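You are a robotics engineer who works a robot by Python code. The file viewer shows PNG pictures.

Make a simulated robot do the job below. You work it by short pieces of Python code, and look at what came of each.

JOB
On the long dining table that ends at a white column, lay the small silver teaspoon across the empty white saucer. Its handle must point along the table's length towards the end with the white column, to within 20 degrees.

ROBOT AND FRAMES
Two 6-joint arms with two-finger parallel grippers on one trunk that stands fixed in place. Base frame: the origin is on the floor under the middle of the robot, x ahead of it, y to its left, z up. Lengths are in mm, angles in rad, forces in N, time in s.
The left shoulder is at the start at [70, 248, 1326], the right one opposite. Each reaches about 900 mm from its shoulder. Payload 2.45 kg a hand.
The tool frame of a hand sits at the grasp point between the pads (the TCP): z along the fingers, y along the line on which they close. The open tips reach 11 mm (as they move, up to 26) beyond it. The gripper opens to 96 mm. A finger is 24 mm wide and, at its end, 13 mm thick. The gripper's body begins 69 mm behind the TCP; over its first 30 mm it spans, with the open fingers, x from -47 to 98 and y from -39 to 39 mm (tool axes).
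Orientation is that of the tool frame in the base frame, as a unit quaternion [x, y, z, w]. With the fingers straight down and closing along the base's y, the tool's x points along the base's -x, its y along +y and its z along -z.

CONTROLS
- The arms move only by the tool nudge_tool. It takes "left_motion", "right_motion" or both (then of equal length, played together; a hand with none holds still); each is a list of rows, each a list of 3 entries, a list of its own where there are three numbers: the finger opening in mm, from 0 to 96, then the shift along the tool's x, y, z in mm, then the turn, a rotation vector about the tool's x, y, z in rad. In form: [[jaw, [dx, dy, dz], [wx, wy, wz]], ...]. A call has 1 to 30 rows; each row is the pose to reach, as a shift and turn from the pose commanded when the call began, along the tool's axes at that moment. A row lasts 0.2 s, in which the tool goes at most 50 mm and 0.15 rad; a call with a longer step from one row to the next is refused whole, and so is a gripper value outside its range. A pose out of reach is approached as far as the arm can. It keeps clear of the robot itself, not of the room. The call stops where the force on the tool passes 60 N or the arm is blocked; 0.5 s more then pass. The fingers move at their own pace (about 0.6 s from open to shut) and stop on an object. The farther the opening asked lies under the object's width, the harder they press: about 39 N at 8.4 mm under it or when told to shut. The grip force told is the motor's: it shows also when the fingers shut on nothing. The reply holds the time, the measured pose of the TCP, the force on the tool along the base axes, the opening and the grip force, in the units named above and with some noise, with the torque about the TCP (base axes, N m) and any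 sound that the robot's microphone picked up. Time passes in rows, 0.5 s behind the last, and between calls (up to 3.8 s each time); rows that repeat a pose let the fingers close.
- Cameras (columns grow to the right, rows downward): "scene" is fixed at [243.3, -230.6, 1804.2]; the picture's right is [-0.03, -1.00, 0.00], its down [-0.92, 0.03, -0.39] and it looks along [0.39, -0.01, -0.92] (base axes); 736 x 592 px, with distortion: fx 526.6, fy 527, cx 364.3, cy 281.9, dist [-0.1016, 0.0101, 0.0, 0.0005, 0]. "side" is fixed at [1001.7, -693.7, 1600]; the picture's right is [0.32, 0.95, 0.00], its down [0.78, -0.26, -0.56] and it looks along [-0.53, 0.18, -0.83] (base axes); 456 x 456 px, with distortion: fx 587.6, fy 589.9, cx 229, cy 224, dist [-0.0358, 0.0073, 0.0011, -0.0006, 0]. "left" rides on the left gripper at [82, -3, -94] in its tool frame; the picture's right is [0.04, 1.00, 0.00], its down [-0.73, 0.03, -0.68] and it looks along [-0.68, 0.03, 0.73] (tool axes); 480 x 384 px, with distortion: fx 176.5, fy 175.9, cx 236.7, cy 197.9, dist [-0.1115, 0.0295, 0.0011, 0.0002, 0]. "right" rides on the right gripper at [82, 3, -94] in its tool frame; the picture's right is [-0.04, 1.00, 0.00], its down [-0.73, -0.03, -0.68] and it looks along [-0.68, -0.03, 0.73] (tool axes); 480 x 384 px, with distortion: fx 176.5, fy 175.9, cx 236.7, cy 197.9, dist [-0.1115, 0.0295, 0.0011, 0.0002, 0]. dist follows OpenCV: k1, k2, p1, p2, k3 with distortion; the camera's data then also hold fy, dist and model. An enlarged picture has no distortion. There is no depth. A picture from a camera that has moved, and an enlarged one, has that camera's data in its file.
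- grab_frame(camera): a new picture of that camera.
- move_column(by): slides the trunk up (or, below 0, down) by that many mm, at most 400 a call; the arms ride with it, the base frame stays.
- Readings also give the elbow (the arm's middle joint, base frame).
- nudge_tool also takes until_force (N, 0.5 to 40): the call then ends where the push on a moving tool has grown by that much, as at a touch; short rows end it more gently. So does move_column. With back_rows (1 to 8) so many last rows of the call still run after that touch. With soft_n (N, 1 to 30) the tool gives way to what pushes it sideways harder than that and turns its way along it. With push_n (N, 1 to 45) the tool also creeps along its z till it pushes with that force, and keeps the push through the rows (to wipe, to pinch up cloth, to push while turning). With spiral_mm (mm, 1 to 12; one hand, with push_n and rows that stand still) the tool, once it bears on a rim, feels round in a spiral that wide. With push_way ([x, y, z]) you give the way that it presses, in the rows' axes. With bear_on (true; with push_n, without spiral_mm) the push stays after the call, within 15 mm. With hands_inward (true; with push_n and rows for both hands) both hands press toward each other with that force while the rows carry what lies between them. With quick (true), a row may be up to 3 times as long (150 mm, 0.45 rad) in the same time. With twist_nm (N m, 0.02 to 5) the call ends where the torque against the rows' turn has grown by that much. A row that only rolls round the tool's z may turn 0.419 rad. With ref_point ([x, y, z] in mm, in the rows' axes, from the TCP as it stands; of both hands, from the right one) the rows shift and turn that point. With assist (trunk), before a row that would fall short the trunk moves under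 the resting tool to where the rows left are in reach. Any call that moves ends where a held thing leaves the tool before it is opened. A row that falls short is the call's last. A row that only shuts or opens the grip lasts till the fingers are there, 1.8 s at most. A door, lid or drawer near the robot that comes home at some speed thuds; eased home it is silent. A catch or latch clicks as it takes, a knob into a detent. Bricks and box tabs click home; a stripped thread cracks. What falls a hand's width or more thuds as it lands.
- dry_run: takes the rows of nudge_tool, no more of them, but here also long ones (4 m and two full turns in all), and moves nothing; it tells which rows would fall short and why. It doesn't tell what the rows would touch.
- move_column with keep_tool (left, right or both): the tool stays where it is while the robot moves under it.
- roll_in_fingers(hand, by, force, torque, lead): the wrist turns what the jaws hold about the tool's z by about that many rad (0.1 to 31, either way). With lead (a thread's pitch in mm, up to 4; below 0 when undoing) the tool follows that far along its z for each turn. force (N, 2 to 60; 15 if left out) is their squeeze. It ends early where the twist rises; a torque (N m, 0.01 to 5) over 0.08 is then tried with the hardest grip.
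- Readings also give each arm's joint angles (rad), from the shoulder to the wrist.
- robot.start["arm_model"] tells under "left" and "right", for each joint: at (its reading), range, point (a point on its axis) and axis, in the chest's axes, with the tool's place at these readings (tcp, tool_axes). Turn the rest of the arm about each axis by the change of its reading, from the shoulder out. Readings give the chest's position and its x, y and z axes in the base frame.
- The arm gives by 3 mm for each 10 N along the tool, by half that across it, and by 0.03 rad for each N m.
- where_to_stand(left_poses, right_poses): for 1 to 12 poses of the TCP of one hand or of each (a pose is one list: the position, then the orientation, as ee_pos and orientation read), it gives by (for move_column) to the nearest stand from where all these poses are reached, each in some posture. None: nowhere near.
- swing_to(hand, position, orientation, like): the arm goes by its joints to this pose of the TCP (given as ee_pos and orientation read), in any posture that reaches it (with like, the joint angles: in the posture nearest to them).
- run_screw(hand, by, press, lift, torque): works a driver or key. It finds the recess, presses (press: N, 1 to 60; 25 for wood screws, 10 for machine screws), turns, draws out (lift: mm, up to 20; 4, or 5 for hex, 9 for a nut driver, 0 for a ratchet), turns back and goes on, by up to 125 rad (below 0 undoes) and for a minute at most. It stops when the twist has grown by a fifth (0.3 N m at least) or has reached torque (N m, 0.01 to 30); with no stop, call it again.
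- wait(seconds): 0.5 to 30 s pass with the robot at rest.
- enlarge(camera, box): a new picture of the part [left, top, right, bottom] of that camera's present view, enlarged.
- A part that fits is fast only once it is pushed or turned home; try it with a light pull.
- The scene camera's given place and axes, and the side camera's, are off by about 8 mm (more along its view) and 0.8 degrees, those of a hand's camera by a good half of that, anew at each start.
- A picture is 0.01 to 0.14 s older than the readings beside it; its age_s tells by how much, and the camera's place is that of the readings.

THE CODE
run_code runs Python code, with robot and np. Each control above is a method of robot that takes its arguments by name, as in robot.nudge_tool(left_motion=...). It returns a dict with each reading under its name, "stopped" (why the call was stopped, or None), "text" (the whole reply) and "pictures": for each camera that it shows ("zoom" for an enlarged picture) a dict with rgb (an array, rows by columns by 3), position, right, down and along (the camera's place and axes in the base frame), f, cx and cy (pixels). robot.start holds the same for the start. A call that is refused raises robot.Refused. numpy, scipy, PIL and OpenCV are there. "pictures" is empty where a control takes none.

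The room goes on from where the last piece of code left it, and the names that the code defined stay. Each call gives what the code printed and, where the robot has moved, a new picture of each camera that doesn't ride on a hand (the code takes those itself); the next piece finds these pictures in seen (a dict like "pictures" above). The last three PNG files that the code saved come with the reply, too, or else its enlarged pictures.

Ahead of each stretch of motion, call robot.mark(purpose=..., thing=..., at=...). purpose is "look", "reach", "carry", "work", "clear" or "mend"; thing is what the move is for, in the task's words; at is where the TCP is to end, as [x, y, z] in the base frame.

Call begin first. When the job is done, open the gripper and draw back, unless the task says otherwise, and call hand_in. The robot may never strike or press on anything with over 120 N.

Request:
begin()

```text
The code runs in /workdir/runs/start0.
time_s: 0.0
left_ee_pos: [562.1, 248.2, 963.6]
left_orientation: [0.0, 1.0, 0.001, 0.0]
left_contact_force: [0.8, -0.2, 0.1]
left_wrist_torque: [0.03, 0.0, -0.02]
left_grip_width: 95.9
left_grip_force: 0.0
left_joint angles: [2.0, 0.002, 0.0, 1.653, 0.0, -0.344, -0.002]
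left_elbow: [424.7, 247.2, 1454.4]
right_ee_pos: [346.2, -482.9, 964.4]
right_orientation: [-0.001, 1.0, 0.0, -0.001]
right_contact_force: [-0.1, -0.5, -0.4]
right_wrist_torque: [0.0, -0.03, -0.01]
right_grip_width: 96.2
right_grip_force: 0.1
right_joint angles: [2.519, 1.421, 0.0, 2.133, -1.826, -0.977, 0.688]
right_elbow: [126.8, -618.3, 1353.7]
trunk travel left (down, up): [-811.0, 29.0]
chest position: [5.1, -2.4, 1326.1]
chest axes: [[1.0, 0.0, -0.0034], [0.0, 1.0, 0.0016], [0.0034, -0.0016, 1.0]]
at 0 s; pictures: scene, side
```

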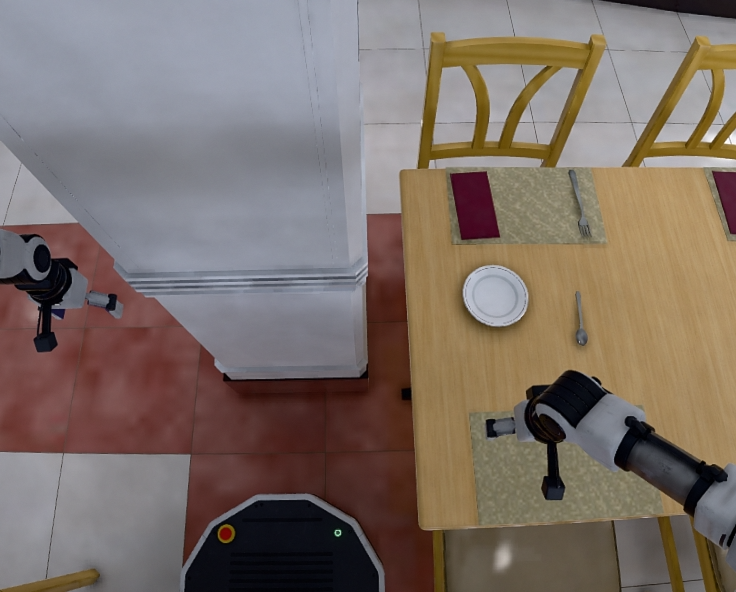

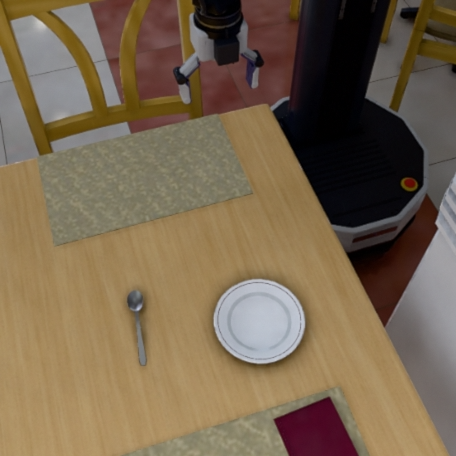

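```python
import cv2, json
from PIL import Image
print(robot.start.keys())
for k,v in robot.start['pictures'].items():
    print(k,{a:b for a,b in v.items() if a!='rgb'})
print(robot.start['arm_model'])
z1=robot.enlarge(camera='scene',box=[450,245,610,365])
z2=robot.enlarge(camera='side',box=[90,275,190,375])
z3=robot.enlarge(camera='side',box=[200,260,320,380])
for z in (z1,z2,z3):
    print({a:b for a,b in z['pictures']['zoom'].items() if a!='rgb'}, z['pictures']['zoom']['rgb'].shape)
```

```text
dict_keys(['stopped', 'text', 'time_s', 'left_ee_pos', 'left_orientation', 'left_contact_force', 'left_wrist_torque', 'left_grip_width', 'left_grip_force', 'left_joint angles', 'left_elbow', 'right_ee_pos', 'right_orientation', 'right_contact_force', 'right_wrist_torque', 'right_grip_width', 'right_grip_force', 'right_joint angles', 'right_elbow', 'trunk travel left (down, up)', 'chest position', 'chest axes', 'pictures', 'arm_model'])
scene {'position': array([ 243.3, -230.6, 1804.2]), 'right': array([-0.0348, -0.9994,  0.    ]), 'down': array([-0.9198,  0.032 , -0.391 ]), 'along': array([ 0.3907, -0.0136, -0.9204]), 'f': 526.6, 'cx': 364.3, 'cy': 281.9, 'fy': 527.0, 'dist': array([-0.1016,  0.0101,  0.    ,  0.0005,  0.    ]), 'model': 'radial', 'age_s': 0.035}
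right {'position': array([ 263.7, -481.4, 1057.7]), 'right': array([3.850e-02, 9.992e-01, 9.000e-04]), 'down': array([ 0.7342, -0.029 ,  0.6783]), 'along': array([ 0.6778, -0.0255, -0.7348]), 'f': 176.5, 'cx': 236.7, 'cy': 197.9, 'fy': 175.9, 'dist': array([-0.1115,  0.0295,  0.0011,  0.0002,  0.    ]), 'model': 'radial', 'age_s': 0.032}
left {'position': array([ 481.3,  243.7, 1057.1]), 'right': array([-4.000e-02,  9.992e-01,  5.000e-04]), 'down': array([0.7338, 0.0291, 0.6788]), 'along': array([ 0.6782,  0.0276, -0.7343]), 'f': 176.5, 'cx': 236.7, 'cy': 197.9, 'fy': 175.9, 'dist': array([-0.1115,  0.0295,  0.0011,  0.0002,  0.    ]), 'model': 'radial', 'age_s': 0.045}
side {'position': array([1001.7, -693.7, 1600. ]), 'right': array([0.3193, 0.9477, 0.    ]), 'down': array([ 0.7839, -0.2641, -0.5619]), 'along': array([-0.5325,  0.1794, -0.8272]), 'f': 587.6, 'cx': 229.0, 'cy': 224.0, 'fy': 589.9, 'dist': array([-0.0358,  0.0073,  0.0011, -0.0006,  0.    ]), 'model': 'radial', 'age_s': 0.046}
{'left': {'at': [2.00085, 0.00175, 0.0, 1.65335, -0.00017, -0.34435, -0.0014], 'range': [[-1.15192, 2.96706], [-0.40143, 2.56563], [0.0, 0.0], [0.03491, 2.51327], [-2.86234, 2.86234], [-2.00713, 2.00713], [-3.00197, 3.00197]], 'point': [[65.5, 178.0, 0.2], [65.5, 250.3, 0.1], [167.8, 250.6, 47.4], [419.6, 251.1, 129.8], [482.9, 251.0, 46.9], [555.6, 250.7, -151.9], [556.0, 250.6, -206.9]], 'axis': [[0.0, -1.0, 0.0016], [-0.4199, 0.0014, 0.9076], [0.0, 0.0, 0.0], [-0.0015, 1.0, -0.0023], [-0.3436, 0.0016, 0.9391], [0.0013, -1.0, 0.0022], [-0.0064, 0.0022, 1.0]], 'slides': [False, False, False, False, False, False, False], 'tcp': [557.0, 250.2, -358.5], 'tool_axes': [[-1.0, 0.0, -0.0064], [0.0, 1.0, -0.0022], [0.0064, -0.0022, -1.0]]}, 'right': {'at': [2.51903, 1.42157, 0.0, 2.13227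, -1.82544, -0.97721, 0.68679], 'range': [[-1.15192, 2.96706], [-0.40143, 2.56563], [0.0, 0.0], [0.03491, 2.51327], [-2.86234, 2.86234], [-2.00713, 2.00713], [-3.00197, 3.00197]], 'point': [[65.5, -173.9, 0.7], [65.5, -246.2, 0.9], [75.3, -357.6, 14.7], [123.2, -617.7, 29.0], [203.0, -591.3, -32.8], [339.1, -480.1, -150.6], [339.4, -480.2, -205.6]], 'axis': [[0.0, -1.0, 0.0016], [0.8144, -0.0009, -0.5803], [0.0, 0.0, 0.0], [0.5739, 0.15, 0.8051], [0.6434, 0.5256, -0.5565], [0.6349, -0.7726, 0.0043], [0.0054, -0.0011, -1.0]], 'slides': [False, False, False, False, False, False, False], 'tcp': [340.2, -480.3, -357.2], 'tool_axes': [[-1.0, -0.001, -0.0054], [-0.001, 1.0, -0.0011], [0.0054, -0.0011, -1.0]]}}
{'position': array([ 243.3, -230.6, 1804.2]), 'right': array([-0.0348, -0.9994,  0.    ]), 'down': array([-0.9198,  0.032 , -0.391 ]), 'along': array([ 0.3907, -0.0136, -0.9204]), 'f': 2335.6, 'cx': -381.3, 'cy': 189.3, 'age_s': 0.035} (589, 736, 3)
{'position': array([1001.7, -693.7, 1600. ]), 'right': array([0.3193, 0.9477, 0.    ]), 'down': array([ 0.7839, -0.2641, -0.5619]), 'along': array([-0.5325,  0.1794, -0.8272]), 'f': 2668.8, 'cx': 633.1, 'cy': -229.9, 'age_s': 0.046} (456, 456, 3)
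{'position': array([1001.7, -693.7, 1600. ]), 'right': array([0.3193, 0.9477, 0.    ]), 'down': array([ 0.7839, -0.2641, -0.5619]), 'along': array([-0.5325,  0.1794, -0.8272]), 'f': 2227.7, 'cx': 109.8, 'cy': -135.5, 'age_s': 0.046} (456, 456, 3)
at 0 s; pictures: 002_zoom.png, 003_zoom.png, 004_zoom.png
```

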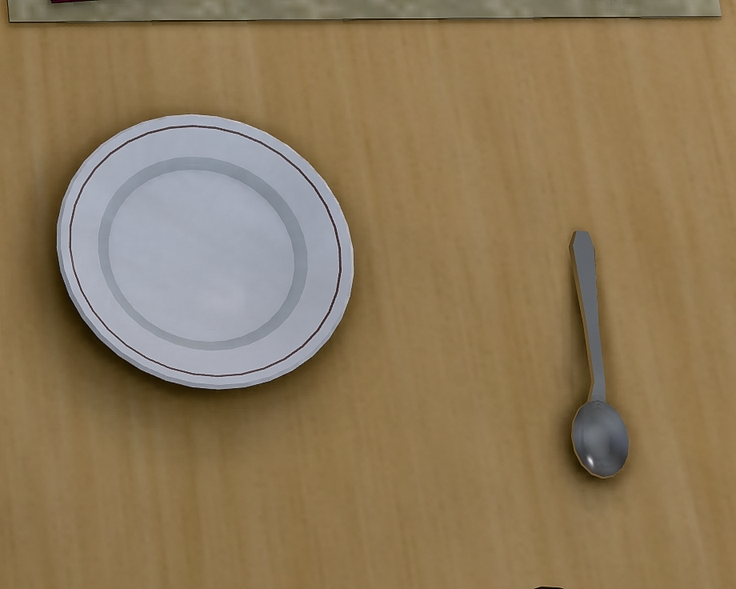

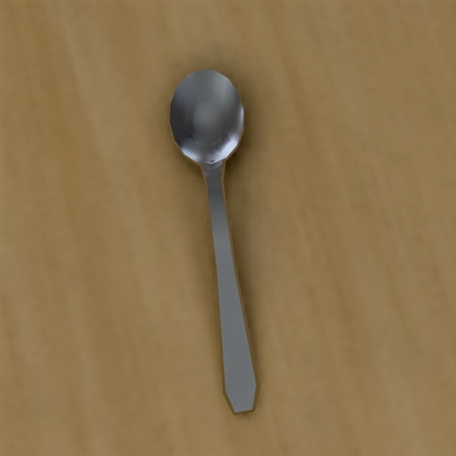

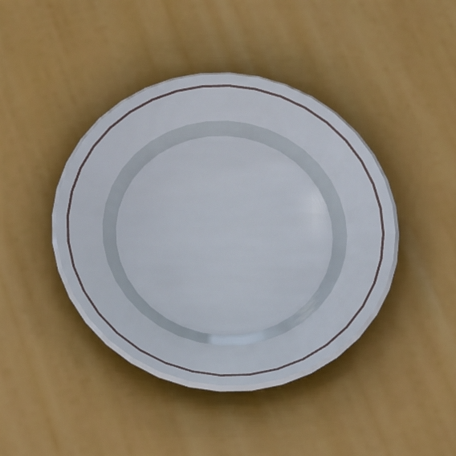

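```python
def ray(c,u,v):
    fy=c.get('fy',c['f'])
    if 'dist' in c and c['dist'] is not None:
        K=np.array([[c['f'],0,c['cx']],[0,fy,c['cy']],[0,0,1]])
        x,y=cv2.undistortPointsIter(np.array([[[u,v]]],float),K,np.array(c['dist'],float),None,None,(3,100,1e-9))[0,0]
    else:
        x=(u-c['cx'])/c['f']; y=(v-c['cy'])/fy
    d=x*np.array(c['right'])+y*np.array(c['down'])+np.array(c['along'])
    return np.array(c['position'],float),d/np.linalg.norm(d)
def tri(*rs):
    A=np.zeros((3,3));b=np.zeros(3)
    for o,d in rs:
        M=np.eye(3)-np.outer(d,d);A+=M;b+=M@o
    p=np.linalg.solve(A,b)
    return p,[round(float(np.linalg.norm(np.cross(p-o,d))),1) for o,d in rs]
def onz(c,u,v,z):
    o,d=ray(c,u,v);return o+d*(z-o[2])/d[2]
def proj(c,p):
    q=np.array(p,float)-c['position']
    x=q@c['right']/(q@c['along']);y=q@c['down']/(q@c['along'])
    if 'dist' in c:
        k1,k2,p1,p2,k3=c['dist'];r2=x*x+y*y;s=1+k1*r2+k2*r2*r2+k3*r2**3
        x,y=x*s+2*p1*x*y+p2*(r2+2*x*x),y*s+p1*(r2+2*y*y)+2*p2*x*y
    return np.array([c['cx']+c['f']*x,c['cy']+c.get('fy',c['f'])*y])
np.set_printoptions(precision=2,suppress=True)
Z1,Z2,Z3=[z['pictures']['zoom'] for z in (z1,z2,z3)]
S=robot.start['pictures']['scene'];D=robot.start['pictures']['side']
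print('handle end',tri(ray(Z1,581,231),ray(Z2,244,412)))
print('neck',tri(ray(Z1,598,401),ray(Z2,213,164)))
print('bowl tip',tri(ray(Z1,604,477),ray(Z2,204,70)))
print('saucer',tri(ray(Z1,205,251),ray(Z3,225,230)))
print('saucer floor',tri(ray(Z1,202,255),ray(Z3,224,235)))
print('table corner near',tri(ray(S,419,529),ray(D,267,104)))
print('mat corner',tri(ray(S,471,412),ray(D,253,193)))
print('mat corner',tri(ray(S,479,523),ray(D,218,115)))
print('far mat corner',tri(ray(S,453,244),ray(D,338,387)))
print('napkin corner',tri(ray(S,460,239),ray(D,329,397)))
print('napkin corner',tri(ray(S,499,237),ray(D,274,418)))
r=robot.grab_frame(camera='right');R0=r['pictures']['right']
Image.fromarray(R0['rgb']).resize((960,768),Image.LANCZOS).save('r0.png')
```

```text
handle end (array([ 654.5 , -714.4 ,  745.81]), [1.1, 1.1])
neck (array([ 565.94, -702.71,  751.98]), [1.0, 1.0])
bowl tip (array([ 529.06, -697.43,  752.69]), [1.4, 1.4])
saucer (array([ 646.11, -525.55,  758.05]), [1.6, 1.6])
saucer floor (array([ 646.  , -525.49,  752.82]), [1.4, 1.4])
table corner near (array([ 188.97, -333.89,  735.82]), [3.0, 3.0])
mat corner (array([ 403.5 , -447.33,  749.83]), [1.1, 1.1])
mat corner (array([ 195.49, -444.31,  746.34]), [1.1, 1.1])
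far mat corner (array([ 778.99, -448.96,  746.04]), [1.0, 1.0])
napkin corner (array([ 789.52, -466.98,  747.7 ]), [0.4, 0.4])
napkin corner (array([ 791.74, -555.61,  749.21]), [0.8, 0.8])
at 0 s; pictures: r0.png
```

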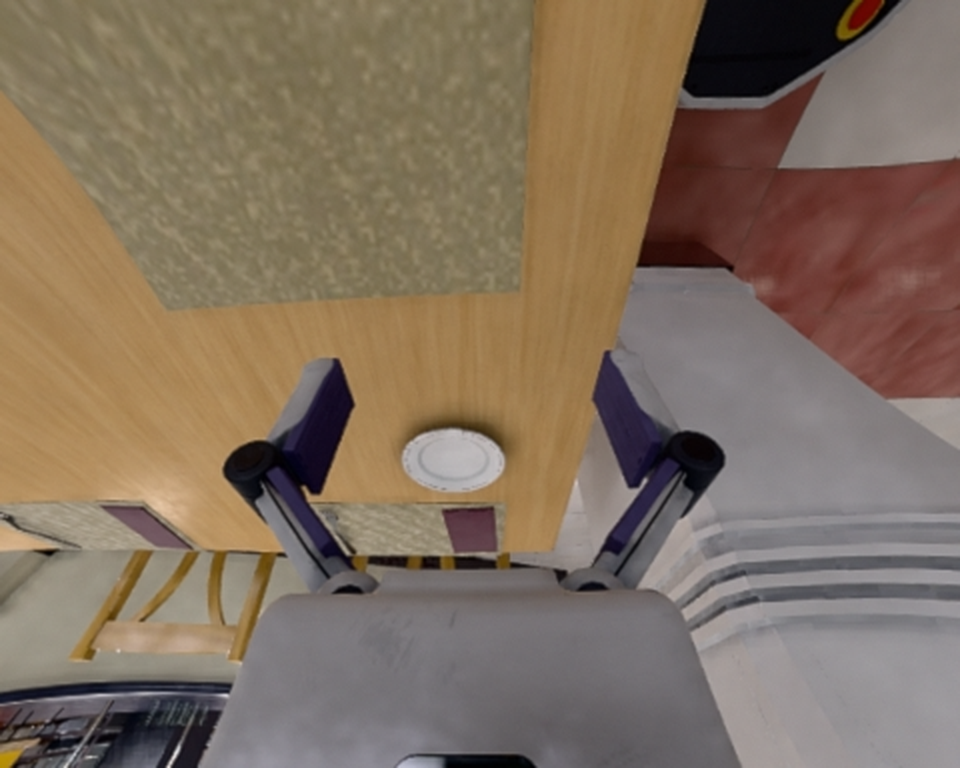

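```python
from scipy.spatial.transform import Rotation as Rot, Slerp
for n,(u,v) in dict(nearL=(425,529),nearR=(690,514),farL=(405,169),farR=(700,167),endfar=(400,180),endnear=(418,520)).items():
    print(n,onz(S,u,v,747))
print('side near edge',onz(D,262,104,747),onz(D,5,165,747),'end',onz(D,272,110,747),onz(D,448,453,747))
print('column foot',onz(S,223,381,0),onz(S,368,378,0))
for z in (700,800,900,1000): print('mould',z,onz(S,135,293,z),onz(S,366,285,z),'far chair top',onz(S,437,35,z),onz(S,598,38,z),'near chair',onz(D,185,0,z),onz(D,5,20,z))
def ori(yaw,lean,roll=0):
    # yaw: heading of handle; lean: fingers point toward handle end; roll about handle's direction
    R0_=Rot.from_quat([0,1,0,0])
    return Rot.from_euler('z',yaw,degrees=True)*Rot.from_euler('x',roll,degrees=True)*Rot.from_euler('y',-lean,degrees=True)*R0_
print(ori(-8,12).as_matrix())
for lean in (0,8,12,15,20,25):
    g=[590,-706,760]+list(ori(-8,lean).as_quat()); p=[646,-525,775]+list(ori(88,lean).as_quat())
    for nm,ps in (('g',[g]),('p',[p]),('both',[g,p])):
        try:
            w=robot.where_to_stand(right_poses=ps); print(lean,nm,w['text'])
        except Exception as e: print(e)
```

```text
nearL [ 190.5 -341.4  747. ]
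nearR [ 182.15 -859.67  747.  ]
farL [ 984.28 -354.64  747.  ]
farR [  978.71 -1108.05   747.  ]
endfar [ 953.05 -340.56  747.  ]
endnear [ 206.89 -329.43  747.  ]
side near edge [ 194.5  -350.63  747.  ] [ 189.47 -867.57  747.  ] end [ 216.91 -337.39  747.  ] [ 915.92 -341.22  747.  ]
column foot [651.75 247.8    0.  ] [ 647.37 -257.47    0.  ]
mould 700 [702.66 282.17 700.  ] [ 704.24 -250.51  700.  ] far chair top [1490.76 -487.31  700.  ] [1480.59 -974.    700.  ] near chair [-256.39 -386.53  700.  ] [-323.97 -826.21  700.  ]
mould 800 [661.06 235.73 800.  ] [ 662.5  -248.71  800.  ] far chair top [1377.78 -464.06  800.  ] [1368.54 -906.68  800.  ] near chair [-116.6  -420.66  800.  ] [-176.67 -811.48  800.  ]
mould 900 [619.46 189.29 900.  ] [ 620.75 -246.9   900.  ] far chair top [1264.81 -440.81  900.  ] [1256.48 -839.35  900.  ] near chair [  23.19 -454.79  900.  ] [ -29.38 -796.76  900.  ]
mould 1000 [ 577.86  142.86 1000.  ] [ 579.01 -245.1  1000.  ] far chair top [1151.83 -417.56 1000.  ] [1144.43 -772.03 1000.  ] near chair [ 162.97 -488.92 1000.  ] [ 117.92 -782.04 1000.  ]
[[-0.97  0.14  0.21]
 [ 0.14  0.99 -0.03]
 [-0.21  0.   -0.98]]
0 g by: None
0 p by: -300.0
0 both by: None
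8 g by: None
8 p by: -300.0
8 both by: None
12 g by: None
12 p by: None
12 both by: None
15 g by: -300.0
15 p by: None
15 both by: None
20 g by: -300.0
20 p by: None
20 both by: None
25 g by: -300.0
25 p by: None
25 both by: None
at 0 s; pictures: scene, side
```

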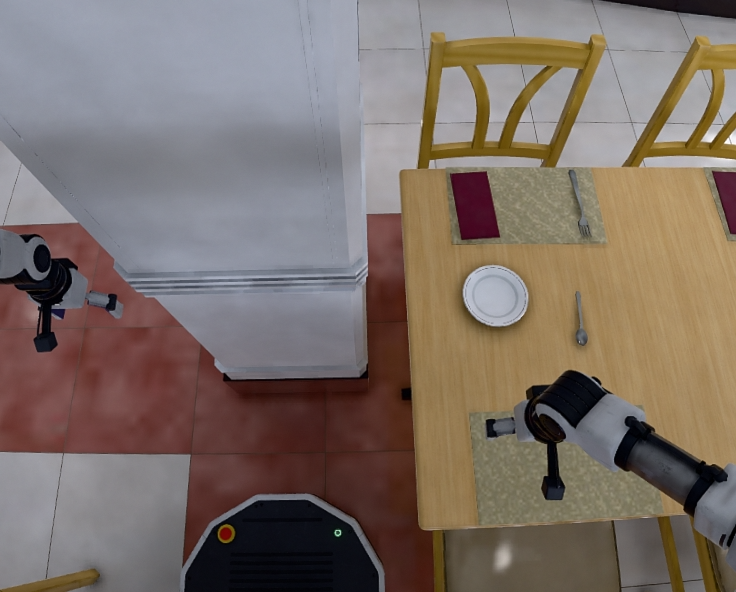

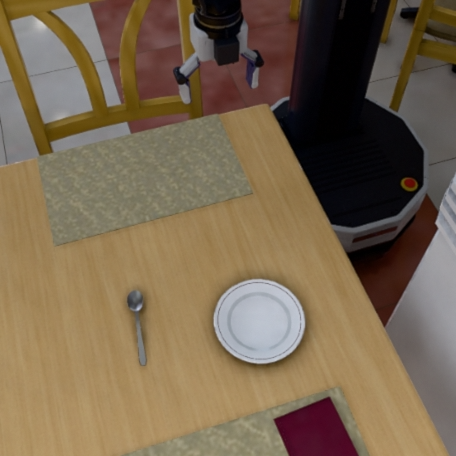

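```python
L0=robot.grab_frame(camera='left')['pictures']['left']
Image.fromarray(L0['rgb']).resize((960,768),Image.LANCZOS).save('l0.png')
a=robot.enlarge(camera='side',box=[0,0,300,200])['pictures']['zoom'];Image.fromarray(a['rgb']).resize((912,912),Image.LANCZOS).save('a.png')
b=robot.enlarge(camera='scene',box=[545,280,625,355])['pictures']['zoom'];Image.fromarray(b['rgb']).save('b.png')
```

```text
at 0 s; pictures: l0.png, a.png, b.png
```

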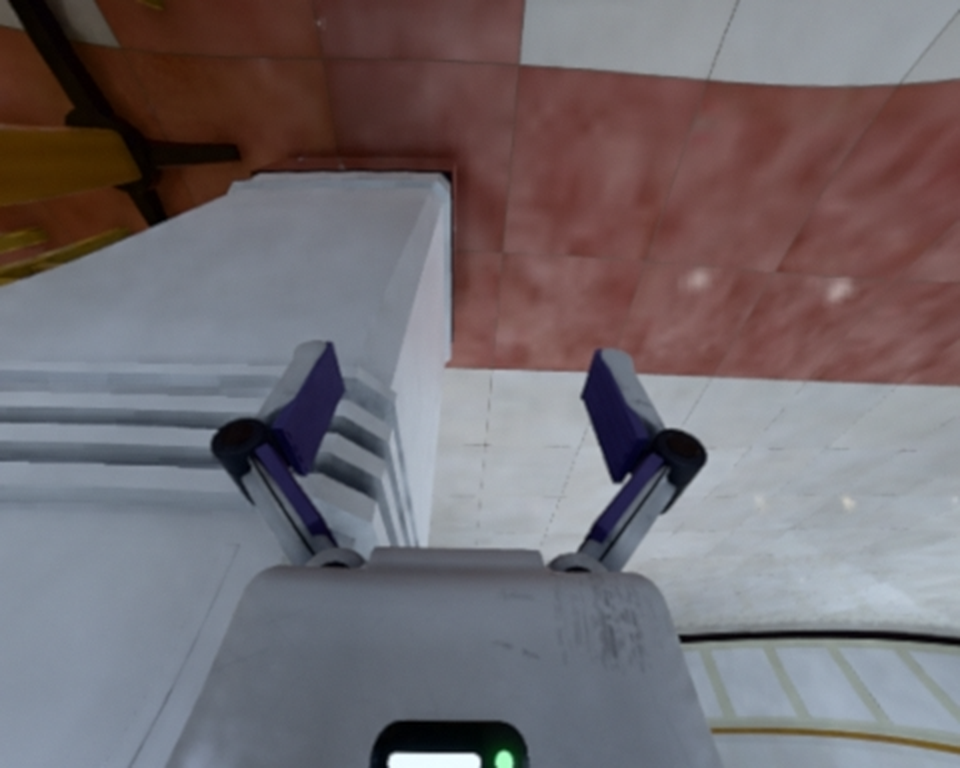

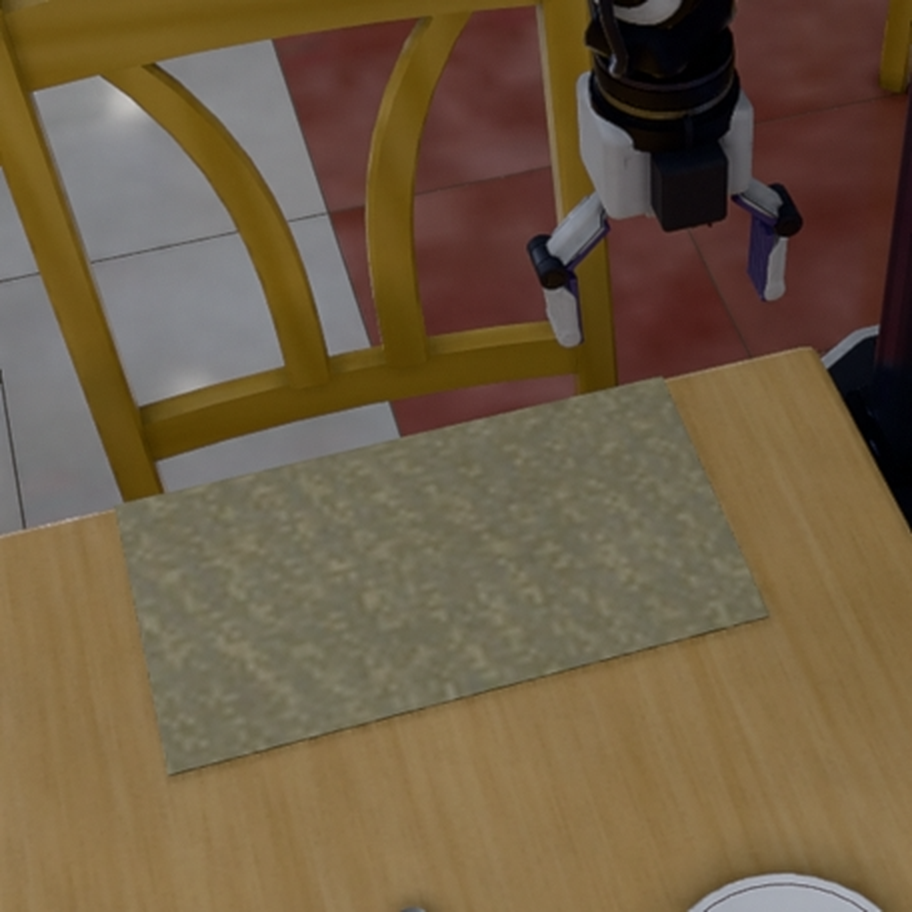

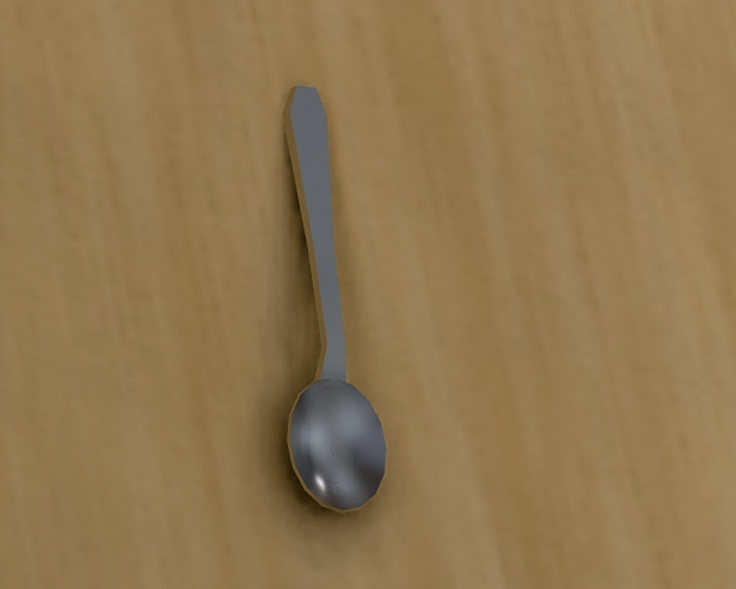

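```python
from scipy.optimize import least_squares
AM=robot.start['arm_model']['right'];CP=np.array(robot.start['chest position']);CA=np.array(robot.start['chest axes']).T
def fk(q,dz=0,am=AM):
    T=np.eye(4);pts=[]
    for i in range(7):
        p=np.array(am['point'][i]);pts.append((T@np.r_[p,1])[:3])
        ax=np.array(am['axis'][i])
        if np.linalg.norm(ax)<.5: continue
        Rm=Rot.from_rotvec(ax/np.linalg.norm(ax)*(q[i]-am['at'][i])).as_matrix()
        M=np.eye(4);M[:3,:3]=Rm;M[:3,3]=p-Rm@p;T=T@M
    o=CP+[0,0,dz]
    return o+CA@(T@np.r_[am['tcp'],1])[:3],Rot.from_matrix(CA@T[:3,:3]@np.array(am['tool_axes']).T),[o+CA@p for p in pts]
def ik(p,R,dz,q0=None,am=AM):
    q0=np.array(am['at'] if q0 is None else q0)
    def f(q):
        a,b,_=fk(q,dz,am);return np.r_[a-p,300*(b*R.inv()).as_rotvec(),0.01*(q-q0)]
    s=least_squares(f,q0);_,_,pts=fk(s.x,dz,am)
    return s.x,round(float(np.linalg.norm(s.fun[:6])),1),pts[3],round(float(np.linalg.norm(pts[5]-pts[1])))
for dz in (-200,-250,-300):
    print(dz,'start',*ik([346,-483,964],ori(0,0),dz))
    for lean in (15,18):
        print(' g',lean,*ik([582,-705,772],ori(-8,lean),dz))
        for roll in (-8,-12): print('   p',roll,*ik([642,-530,782],ori(89,lean,roll),dz))
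print(ori(89,15,-10).as_matrix())
def row(p0,R0_,p,R,jaw): return [float(jaw),[float(x) for x in R0_.inv().apply(np.array(p,float)-p0)],[float(x) for x in (R0_.inv()*R).as_rotvec()]]
P0=np.array(robot.start['right_ee_pos']);Q0=Rot.from_quat(robot.start['right_orientation'])
for dz in (200,250,300):
  for lean in (10,15):
    rows=[row(P0,Q0,[582,-705,772+dz],ori(-8,lean),30),row(P0,Q0,[582,-705,822+dz],ori(-8,lean),30),row(P0,Q0,[600,-610,830+dz],ori(40,lean,-8),30),row(P0,Q0,[642,-530,782+dz],ori(89,lean,-8),30)]
    print(dz,lean,robot.dry_run(right_motion=rows)['text'])
# saucer rings (points read off the enlarged pictures)
rings={'rim':([(57,238),(353,265),(192,114),(220,389)],[(52,228),(398,232),(222,72),(228,391)]),
'line':([(70,238),(340,264),(193,126),(218,376)],[(68,226),(383,230),(222,85),(228,375)]),
'steptop':([(98,244),(307,263),(193,157),(212,350)],[(103,230),(347,233),(222,121),(227,345)]),
'floor':([(108,246),(295,264),(193,170),(210,342)],[(117,232),(333,235),(222,136),(227,335)])}
for n,(a_,b_) in rings.items():
    def f(x): return [np.linalg.norm(onz(c,u,v,x[2])[:2]-x[:2])-x[3] for c,l in ((Z1,a_),(Z3,b_)) for u,v in l]
    s=least_squares(f,[646,-525,755,60]);print(n,s.x,s.fun)
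```

```text
-200 start [ 3.3   1.57 -0.    2.19 -1.48 -1.74  0.62] 22.6 [ 101.2  -624.33 1131.18] 375
 g 15 [ 1.73  0.81 -0.    0.77  0.07 -0.71 -0.73] 0.0 [ 331.45 -520.64 1137.16] 660
   p -8 [ 1.75  0.58 -0.    0.83 -2.89  0.93  0.84] 0.0 [ 385.15 -455.05 1151.04] 654
   p -12 [ 1.79  0.6  -0.    0.92 -2.85  0.82  0.77] 0.0 [ 379.17 -462.11 1163.39] 643
 g 18 [ 1.77  0.83 -0.    0.84  0.09 -0.62 -0.77] 0.0 [ 325.11 -526.12 1145.59] 653
   p -8 [ 1.71  0.59  0.    0.77 -2.83  1.    0.8 ] 0.0 [ 384.33 -457.3  1140.14] 660
   p -12 [ 1.76  0.61  0.    0.87 -2.8   0.89  0.73] 0.0 [ 378.69 -464.26 1153.64] 650
-250 start [ 3.47  1.57 -0.    2.17 -1.38 -1.86  0.62] 14.0 [  99.93 -624.33 1086.28] 380
 g 15 [ 1.9   0.84 -0.    0.86 -0.12 -0.73 -0.62] 0.0 [ 317.02 -529.25 1128.04] 650
   p -8 [ 1.88  0.6   0.    0.91 -2.99  0.95  0.9 ] 0.0 [ 375.07 -461.23 1141.56] 645
   p -12 [ 1.92  0.63 -0.    1.   -2.97  0.84  0.85] 0.0 [ 367.06 -468.76 1152.54] 633
 g 18 [ 1.94  0.87 -0.    0.93 -0.12 -0.65 -0.64] 0.0 [ 308.49 -535.22 1134.8 ] 643
   p -8 [ 1.85  0.61 -0.    0.86 -2.93  1.01  0.86] 0.0 [ 375.25 -463.65 1132.12] 651
   p -12 [ 1.9   0.63  0.    0.95 -2.91  0.91  0.8 ] 0.0 [ 367.44 -471.07 1143.9 ] 640
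-300 start [ 3.68  1.65  0.    2.14 -1.32 -2.06  0.65] 0.0 [ 112.66 -623.12 1016.59] 389
 g 15 [ 2.05  0.87  0.    0.92 -0.27 -0.79 -0.53] 0.0 [ 301.19 -534.75 1110.63] 644
   p -8 [ 2.    0.61  0.    0.96  0.06 -0.99 -2.18] 0.0 [ 363.09 -464.98 1125.33] 639
   p -12 [ 2.04  0.64 -0.    1.04 -3.07  0.89  0.92] 0.0 [ 353.3  -472.9  1135.57] 628
 g 18 [ 3.94  2.25  0.    0.98 -2.42 -1.63 -0.32] 0.0 [ 260.84 -541.09  883.62] 636
   p -8 [ 1.97  0.62 -0.    0.91  0.13 -1.05 -2.22] 0.0 [ 363.94 -467.57 1116.72] 645
   p -12 [ 2.02  0.65  0.    1.   -3.    0.95  0.87] 0.0 [ 354.3  -475.36 1127.63] 634
[[ 0.03 -0.98  0.17]
 [-0.97  0.02  0.26]
 [-0.25 -0.17 -0.95]]
200 10 every row is in reach
200 15 every row is in reach
250 10 every row is in reach
250 15 every row is in reach
300 10 every row is in reach
300 15 every row is in reach
rim [ 645.76 -525.05  761.91   70.86] [-1.07  0.65 -0.38  0.42 -0.99  0.92  0.02  0.42]
line [ 645.71 -524.93  762.04   64.5 ] [-1.03  0.91 -0.5   0.37 -1.09  1.06 -0.08  0.36]
steptop [ 645.79 -524.93  757.08   50.08] [-0.96  0.99 -0.6   0.29 -0.97  1.19 -0.19  0.25]
floor [ 645.67 -524.98  753.85   44.68] [-0.93  1.45 -0.61  0.44 -1.43  1.21 -0.32  0.21]
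at 0 s; pictures: scene, side
```

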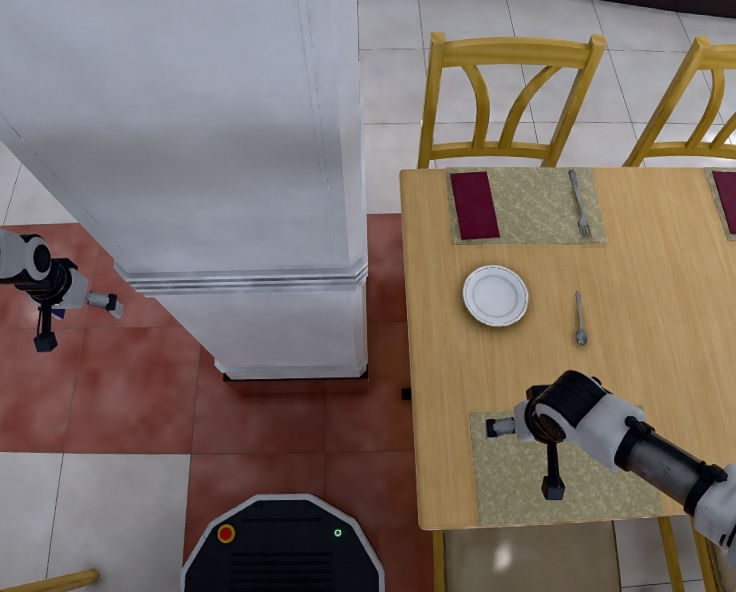

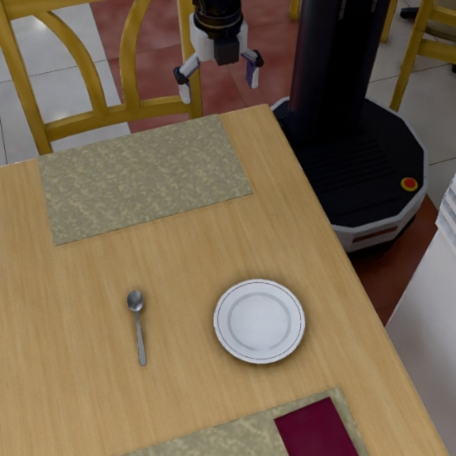

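```python
A=robot.enlarge(camera='scene',box=[0,205,200,365])['pictures']['zoom']
B=robot.enlarge(camera='side',box=[165,0,275,110])['pictures']['zoom']
# moulding front edge: planes from scene and left camera (edge runs along y)
for (ul,vl) in ((60,183),(60,196),(60,212),(60,232),(60,252)):
    o,d=ray(L0,ul,vl)
    out=[]
    for (us,vs) in ((250,291),(250,281),(250,270)):
        o2,d2=ray(S,us,vs)
        t=np.linalg.solve(np.array([[d[0],-d2[0]],[d[2],-d2[2]]]),(o2-o)[[0,2]]);out.append(o+t[0]*d)
    print(vl,out)
for (u,v) in ((228,63),(227,43),(226,37)):
    o,d=ray(D,u,v);print('box',o+d*(-483-o[1])/d[1])
print(proj(D,[346.2,-482.9,953]))
```

```text
183 [array([622.83,   9.86, 883.79]), array([666.95, -63.04, 829.77]), array([ 722.9 , -155.46,  761.27])]
196 [array([604.34,  58.  , 928.63]), array([640.29,   3.75, 891.1 ]), array([684.34, -62.74, 845.1 ])]
212 [array([589.86,  95.58, 963.75]), array([619.95,  54.52, 937.88]), array([655.89,   5.49, 906.98])]
232 [array([578.26, 125.52, 991.89]), array([603.99,  94.16, 974.58]), array([634.12,  57.44, 954.32])]
252 [array([ 570.5 ,  145.44, 1010.72]), array([593.48, 120.13, 998.76]), array([620.03,  90.88, 984.96])]
box [ 371.91 -483.   1032.91]
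box [ 367.69 -483.   1065.05]
box [ 363.37 -483.   1072.04]
[222.93  92.56]
at 0 s; pictures: 035_zoom.png, 036_zoom.png
```

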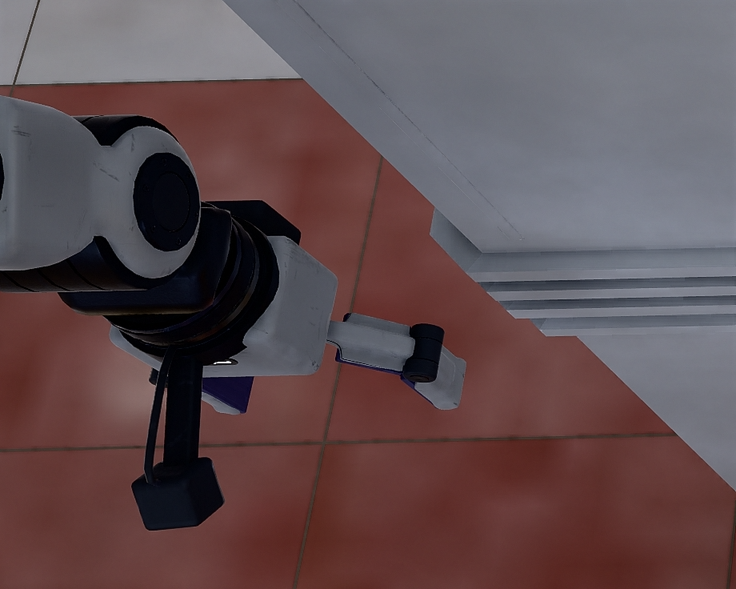

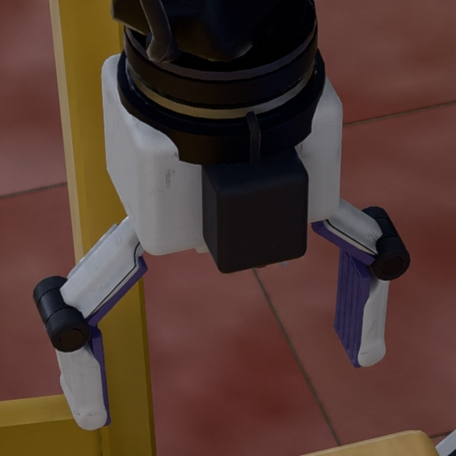

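```python
cur={'p':P0.copy(),'R':Q0,'jaw':96.}
def show(r):
    print(r['stopped'],{k:r[k] for k in r if k.startswith('right_') or k in('time_s','chest position','left_contact_force','left_ee_pos')})
    if 'sound' in r['text'].lower(): print(r['text'])
def ease(n): 
    t=np.arange(1,n+1)/n;return t*t*(3-2*t)
def line_rows(p,R,jaw,n,lin=False):
    sl=Slerp([0,1],Rot.concatenate([cur['R'],R]));p=np.array(p,float)
    return [row(cur['p'],cur['R'],cur['p']+s*(p-cur['p']),sl(min(s,1)),cur['jaw']+s*(jaw-cur['jaw'])) for s in (np.arange(1,n+1)/n if lin else ease(n))]
Rg=ori(-7.7,14);p1=np.array([582,-705,980.])
rows=line_rows(p1,Rg,36,11)
d=robot.dry_run(right_motion=rows);print(d['text'])
if 'every row' in d['text']:
    robot.mark(purpose='reach',thing='small silver teaspoon',at=[582,-705,830])
    r=robot.nudge_tool(right_motion=rows);show(r);cur.update(p=p1,R=Rg,jaw=36.)
    g1=robot.grab_frame(camera='right');R1=g1['pictures']['right']
    if r['stopped'] is None:
        r=robot.move_column(by=-150);show(r);cur['p']=p1+[0,0,-150]
        g2=robot.grab_frame(camera='right');R2=g2['pictures']['right']
        Image.fromarray(R1['rgb']).resize((960,768),Image.LANCZOS).save('r1.png')
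        Image.fromarray(R2['rgb']).resize((960,768),Image.LANCZOS).save('r2.png')
```

```text
every row is in reach
None {'time_s': 3.5, 'left_ee_pos': [561.7, 248.3, 963.6], 'left_contact_force': [-0.1, 0.6, 0.0], 'right_ee_pos': [579.5, -705.4, 984.8], 'right_orientation': [0.066, 0.99, -0.006, 0.122], 'right_contact_force': [-0.9, -0.3, 0.1], 'right_wrist_torque': [0.02, -0.01, -0.01], 'right_grip_width': 36.9, 'right_grip_force': 0.0, 'right_joint angles': [1.805, 0.831, 0.0, 0.829, -0.014, -0.712, -0.689], 'right_elbow': [323.9, -526.3, 1357.7], 'chest position': [5.7, -1.5, 1326.0]}
None {'time_s': 6.0, 'left_ee_pos': [562.9, 248.3, 815.3], 'left_contact_force': [-0.4, -0.7, -0.2], 'right_ee_pos': [579.7, -704.4, 834.1], 'right_orientation': [0.066, 0.991, -0.005, 0.12], 'right_contact_force': [0.2, -0.1, -0.4], 'right_wrist_torque': [-0.02, 0.04, 0.02], 'right_grip_width': 36.9, 'right_grip_force': 0.1, 'right_joint angles': [1.796, 0.827, 0.0, 0.82, -0.007, -0.716, -0.693], 'right_elbow': [324.4, -526.2, 1206.6], 'chest position': [5.3, -2.1, 1176.8]}
at 6 s; pictures: scene, side, r1.png, r2.png
```

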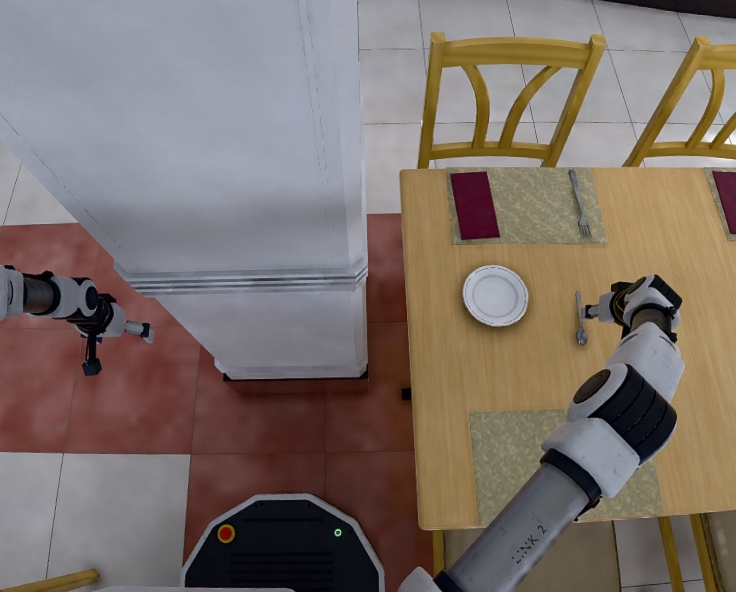

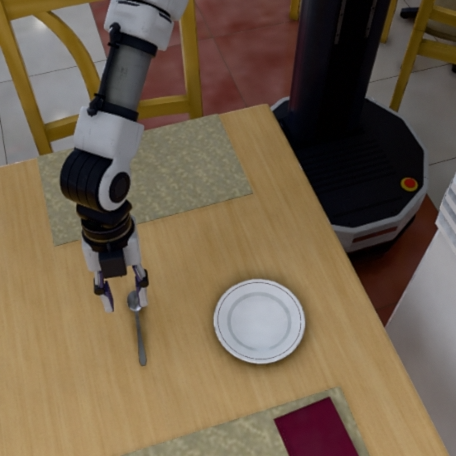

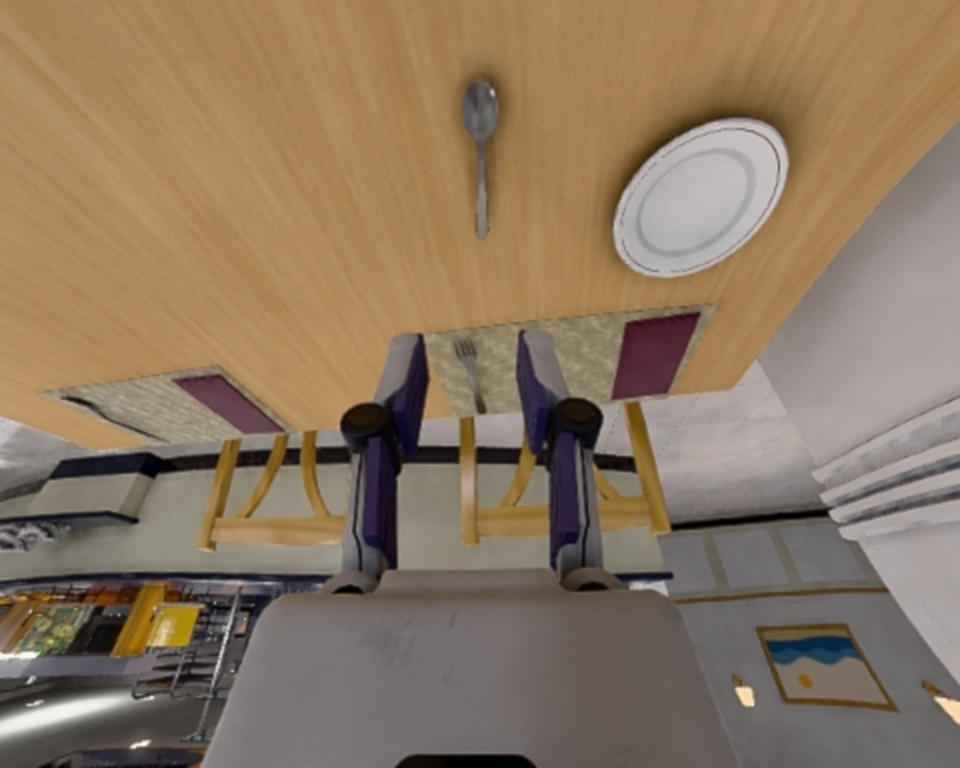

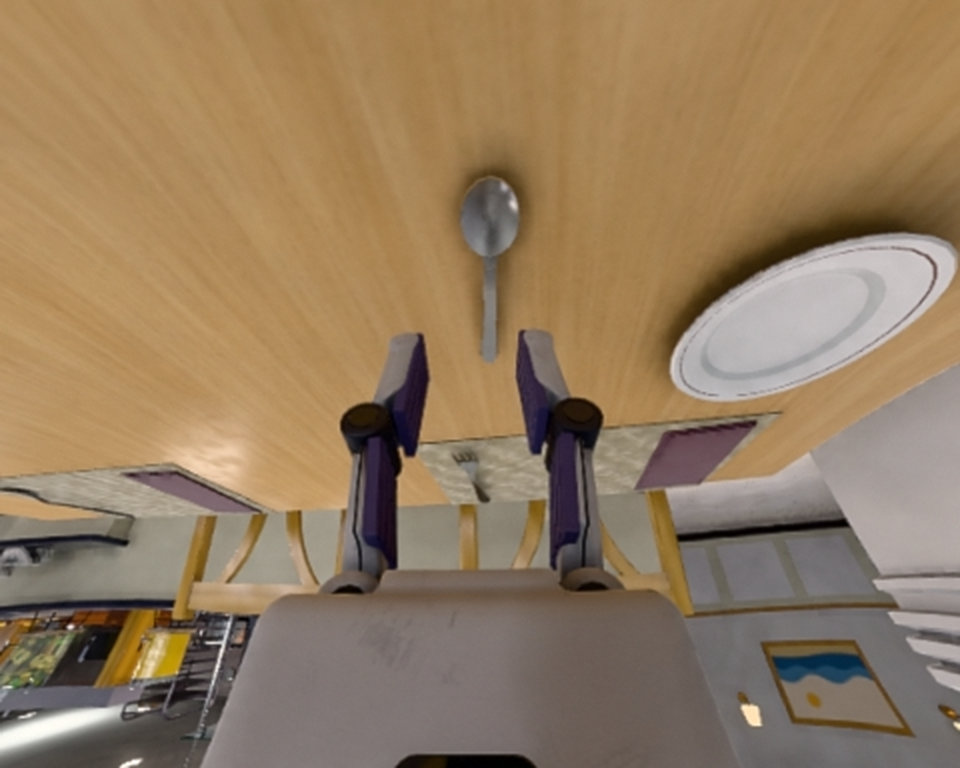

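```python
def h(c,u,v): return ray(c,(u+.5)/2-.5,(v+.5)/2-.5)
for n,a_,b_,c_,d_ in (('end',(482,238),(489,360),(581,231),(244,412)),('neck',(481,141),(490,257),(598,401),(213,164)),('tip',(481,81),(491,176),(604,477),(204,70))):
    print(n,tri(h(R1,*a_),h(R2,*b_)),tri(h(R1,*a_),h(R2,*b_),ray(Z1,*c_),ray(Z2,*d_)))
show(g2)
E1=robot.enlarge(camera='right',box=[170,80,310,200])['pictures']['zoom']
E2=robot.enlarge(camera='side',box=[70,250,190,370])['pictures']['zoom']
E3=robot.enlarge(camera='scene',box=[555,270,665,358])['pictures']['zoom']
```

```text
end (array([ 664.1 , -709.68,  752.42]), [0.1, 0.1]) (array([ 657.06, -710.77,  756.49]), [4.2, 2.1, 6.7, 3.3])
neck (array([ 578.55, -697.6 ,  760.29]), [0.3, 0.3]) (array([ 571.4 , -698.86,  765.04]), [5.5, 3.4, 9.4, 3.3])
tip (array([ 542.07, -692.  ,  759.19]), [0.5, 0.5]) (array([ 535.47, -693.64,  764.58]), [5.7, 4.1, 9.9, 2.7])
None {}
at 6 s; pictures: 043_zoom.png, 044_zoom.png, 045_zoom.png
```

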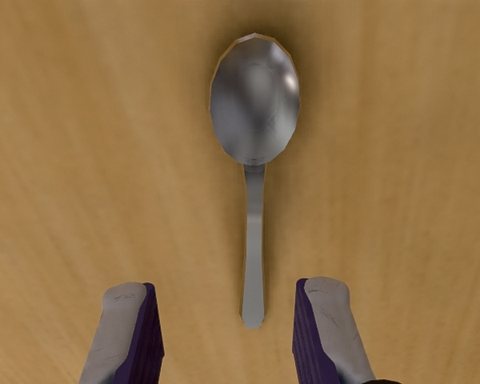

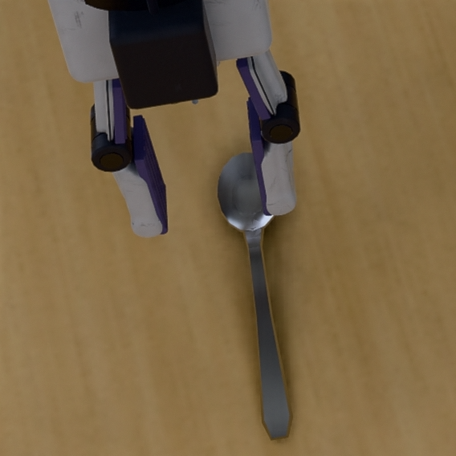

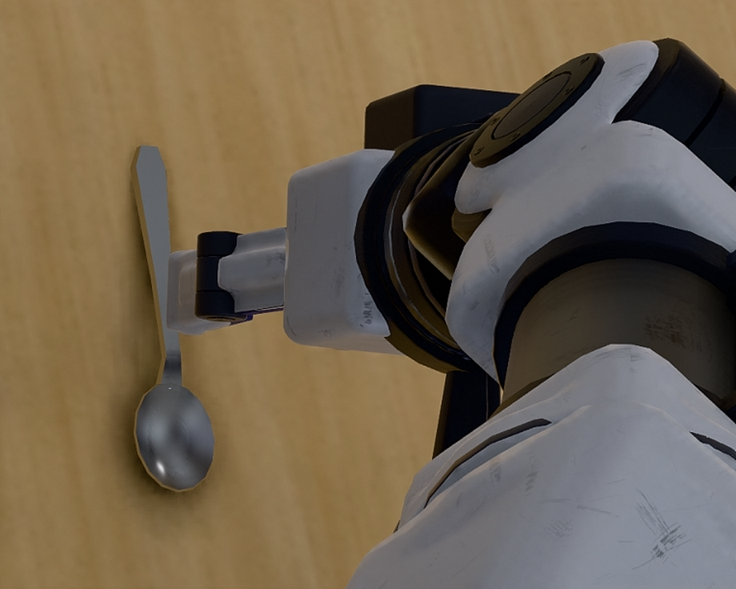

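```python
pm=np.array(r['right_ee_pos']);Rm=Rot.from_quat(r['right_orientation'])
T=lambda x:pm+Rm.apply(x)
print('fixed tip corner',tri(ray(E3,171,253),ray(E2,293,209)),'expected',T([-11,29,24]))
print('side inner corners',proj(E2,T([-12,18.4,25])),proj(E2,T([-12,-18.4,25])),'seen (266,214) (167,232)')
print('hand inner corners',proj(E1,T([12,18.4,25])),proj(E1,T([12,-18.4,25])),'seen (298,279) (155,284)')
print(R2['position'],T([82,3,-94]),E1['position'],R1['position'])
for n,a_,b_,c_,d_ in (('end',(482,238),(253,328),(147,146),(279,438)),('neck',(481,141),(255,165),(171,384),(254,231)),('tip',(481,81),(255,33),(183,491),(243,153))):
    print(n,tri(h(R1,*a_),ray(E1,*b_)),tri(ray(E3,*c_),ray(E2,*d_)))
# saucer's brown line from the hand pictures
pts1=[(738,125),(781,165),(622,228),(668,270),(660,158),(745,232)];pts2=[(905,249),(940,272),(680,368),(725,394)]
for c,l in ((R1,pts1),(R2,pts2)):
    P=np.array([onz(c,(u+.5)/2-.5,(v+.5)/2-.5,768)[:2] for u,v in l])
    s=least_squares(lambda x:np.linalg.norm(P-x[:2],axis=1)-x[2],[650,-520,64]);print(s.x,s.fun)
```

```text
fixed tip corner (array([ 591.87, -685.13,  810.81]), [0.9, 0.9]) expected [ 599.8  -677.7   813.58]
side inner corners [287.   225.53] [192.51 242.29] seen (266,214) (167,232)
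hand inner corners [309.34 263.31] [165.1  268.21] seen (298,279) (155,284)
[ 478.7 -690.5  904.5] [ 478.89 -688.39  905.87] [ 478.7 -690.5  904.5] [ 477.3 -689.3 1053.8]
end (array([ 660.61, -709.1 ,  758.08]), [0.1, 0.1]) (array([ 654.57, -714.49,  745.57]), [0.9, 0.9])
neck (array([ 578.66, -697.4 ,  760.  ]), [0.1, 0.1]) (array([ 565.94, -702.6 ,  751.97]), [1.1, 1.1])
tip (array([ 542.08, -692.11,  759.1 ]), [0.6, 0.6]) (array([ 528.77, -698.64,  752.59]), [1.3, 1.3])
[ 653.66 -523.29   62.78] [ 0.29  1.07 -0.1   1.04 -0.69 -1.61]
[ 655.06 -525.1    62.63] [-1.1   1.07  0.62 -0.58]
at 6 s; pictures: none, as the robot has not moved
```

```python
robot.mark(purpose='reach',thing='small silver teaspoon',at=[590,-697,776])
p2=cur['p']+[9.5,7.4,-18]
r=robot.nudge_tool(right_motion=line_rows(p2,Rg,26,3));show(r);cur.update(p=p2,jaw=26.)
r=robot.move_column(by=-39,until_force=3);show(r);cur['p']=p2+[0,0,-39]
F1=robot.enlarge(camera='right',box=[180,120,300,230])['pictures']['zoom']
F2=robot.enlarge(camera='side',box=[90,275,190,375])['pictures']['zoom']
F3=robot.enlarge(camera='scene',box=[535,280,635,360])['pictures']['zoom']
```

```text
None {'time_s': 6.9, 'left_ee_pos': [563.3, 248.2, 814.9], 'left_contact_force': [0.4, -0.5, 0.7], 'right_ee_pos': [589.1, -697.4, 816.6], 'right_orientation': [0.066, 0.99, -0.008, 0.122], 'right_contact_force': [0.3, 0.1, 0.6], 'right_wrist_torque': [0.03, 0.01, -0.01], 'right_grip_width': 25.6, 'right_grip_force': 0.0, 'right_joint angles': [1.726, 0.792, 0.0, 0.78, 0.066, -0.703, -0.712], 'right_elbow': [336.6, -512.8, 1188.8], 'chest position': [5.8, -2.1, 1176.7]}
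the force on the tool changed by as much as was asked; the commanded pose is now the measured one {'time_s': 10.1, 'left_ee_pos': [563.7, 248.9, 776.0], 'left_contact_force': [0.7, -1.5, -0.7], 'right_ee_pos': [588.4, -697.1, 778.4], 'right_orientation': [0.065, 0.99, -0.008, 0.122], 'right_contact_force': [-1.2, -0.3, -0.1], 'right_wrist_torque': [0.0, -0.05, 0.01], 'right_grip_width': 26.0, 'right_grip_force': 0.0, 'right_joint angles': [1.723, 0.792, 0.0, 0.778, 0.072, -0.703, -0.716], 'right_elbow': [336.5, -514.9, 1151.7], 'chest position': [5.7, -0.8, 1140.5]}
at 10 s; pictures: scene, side, 048_zoom.png, 049_zoom.png, 050_zoom.png
```

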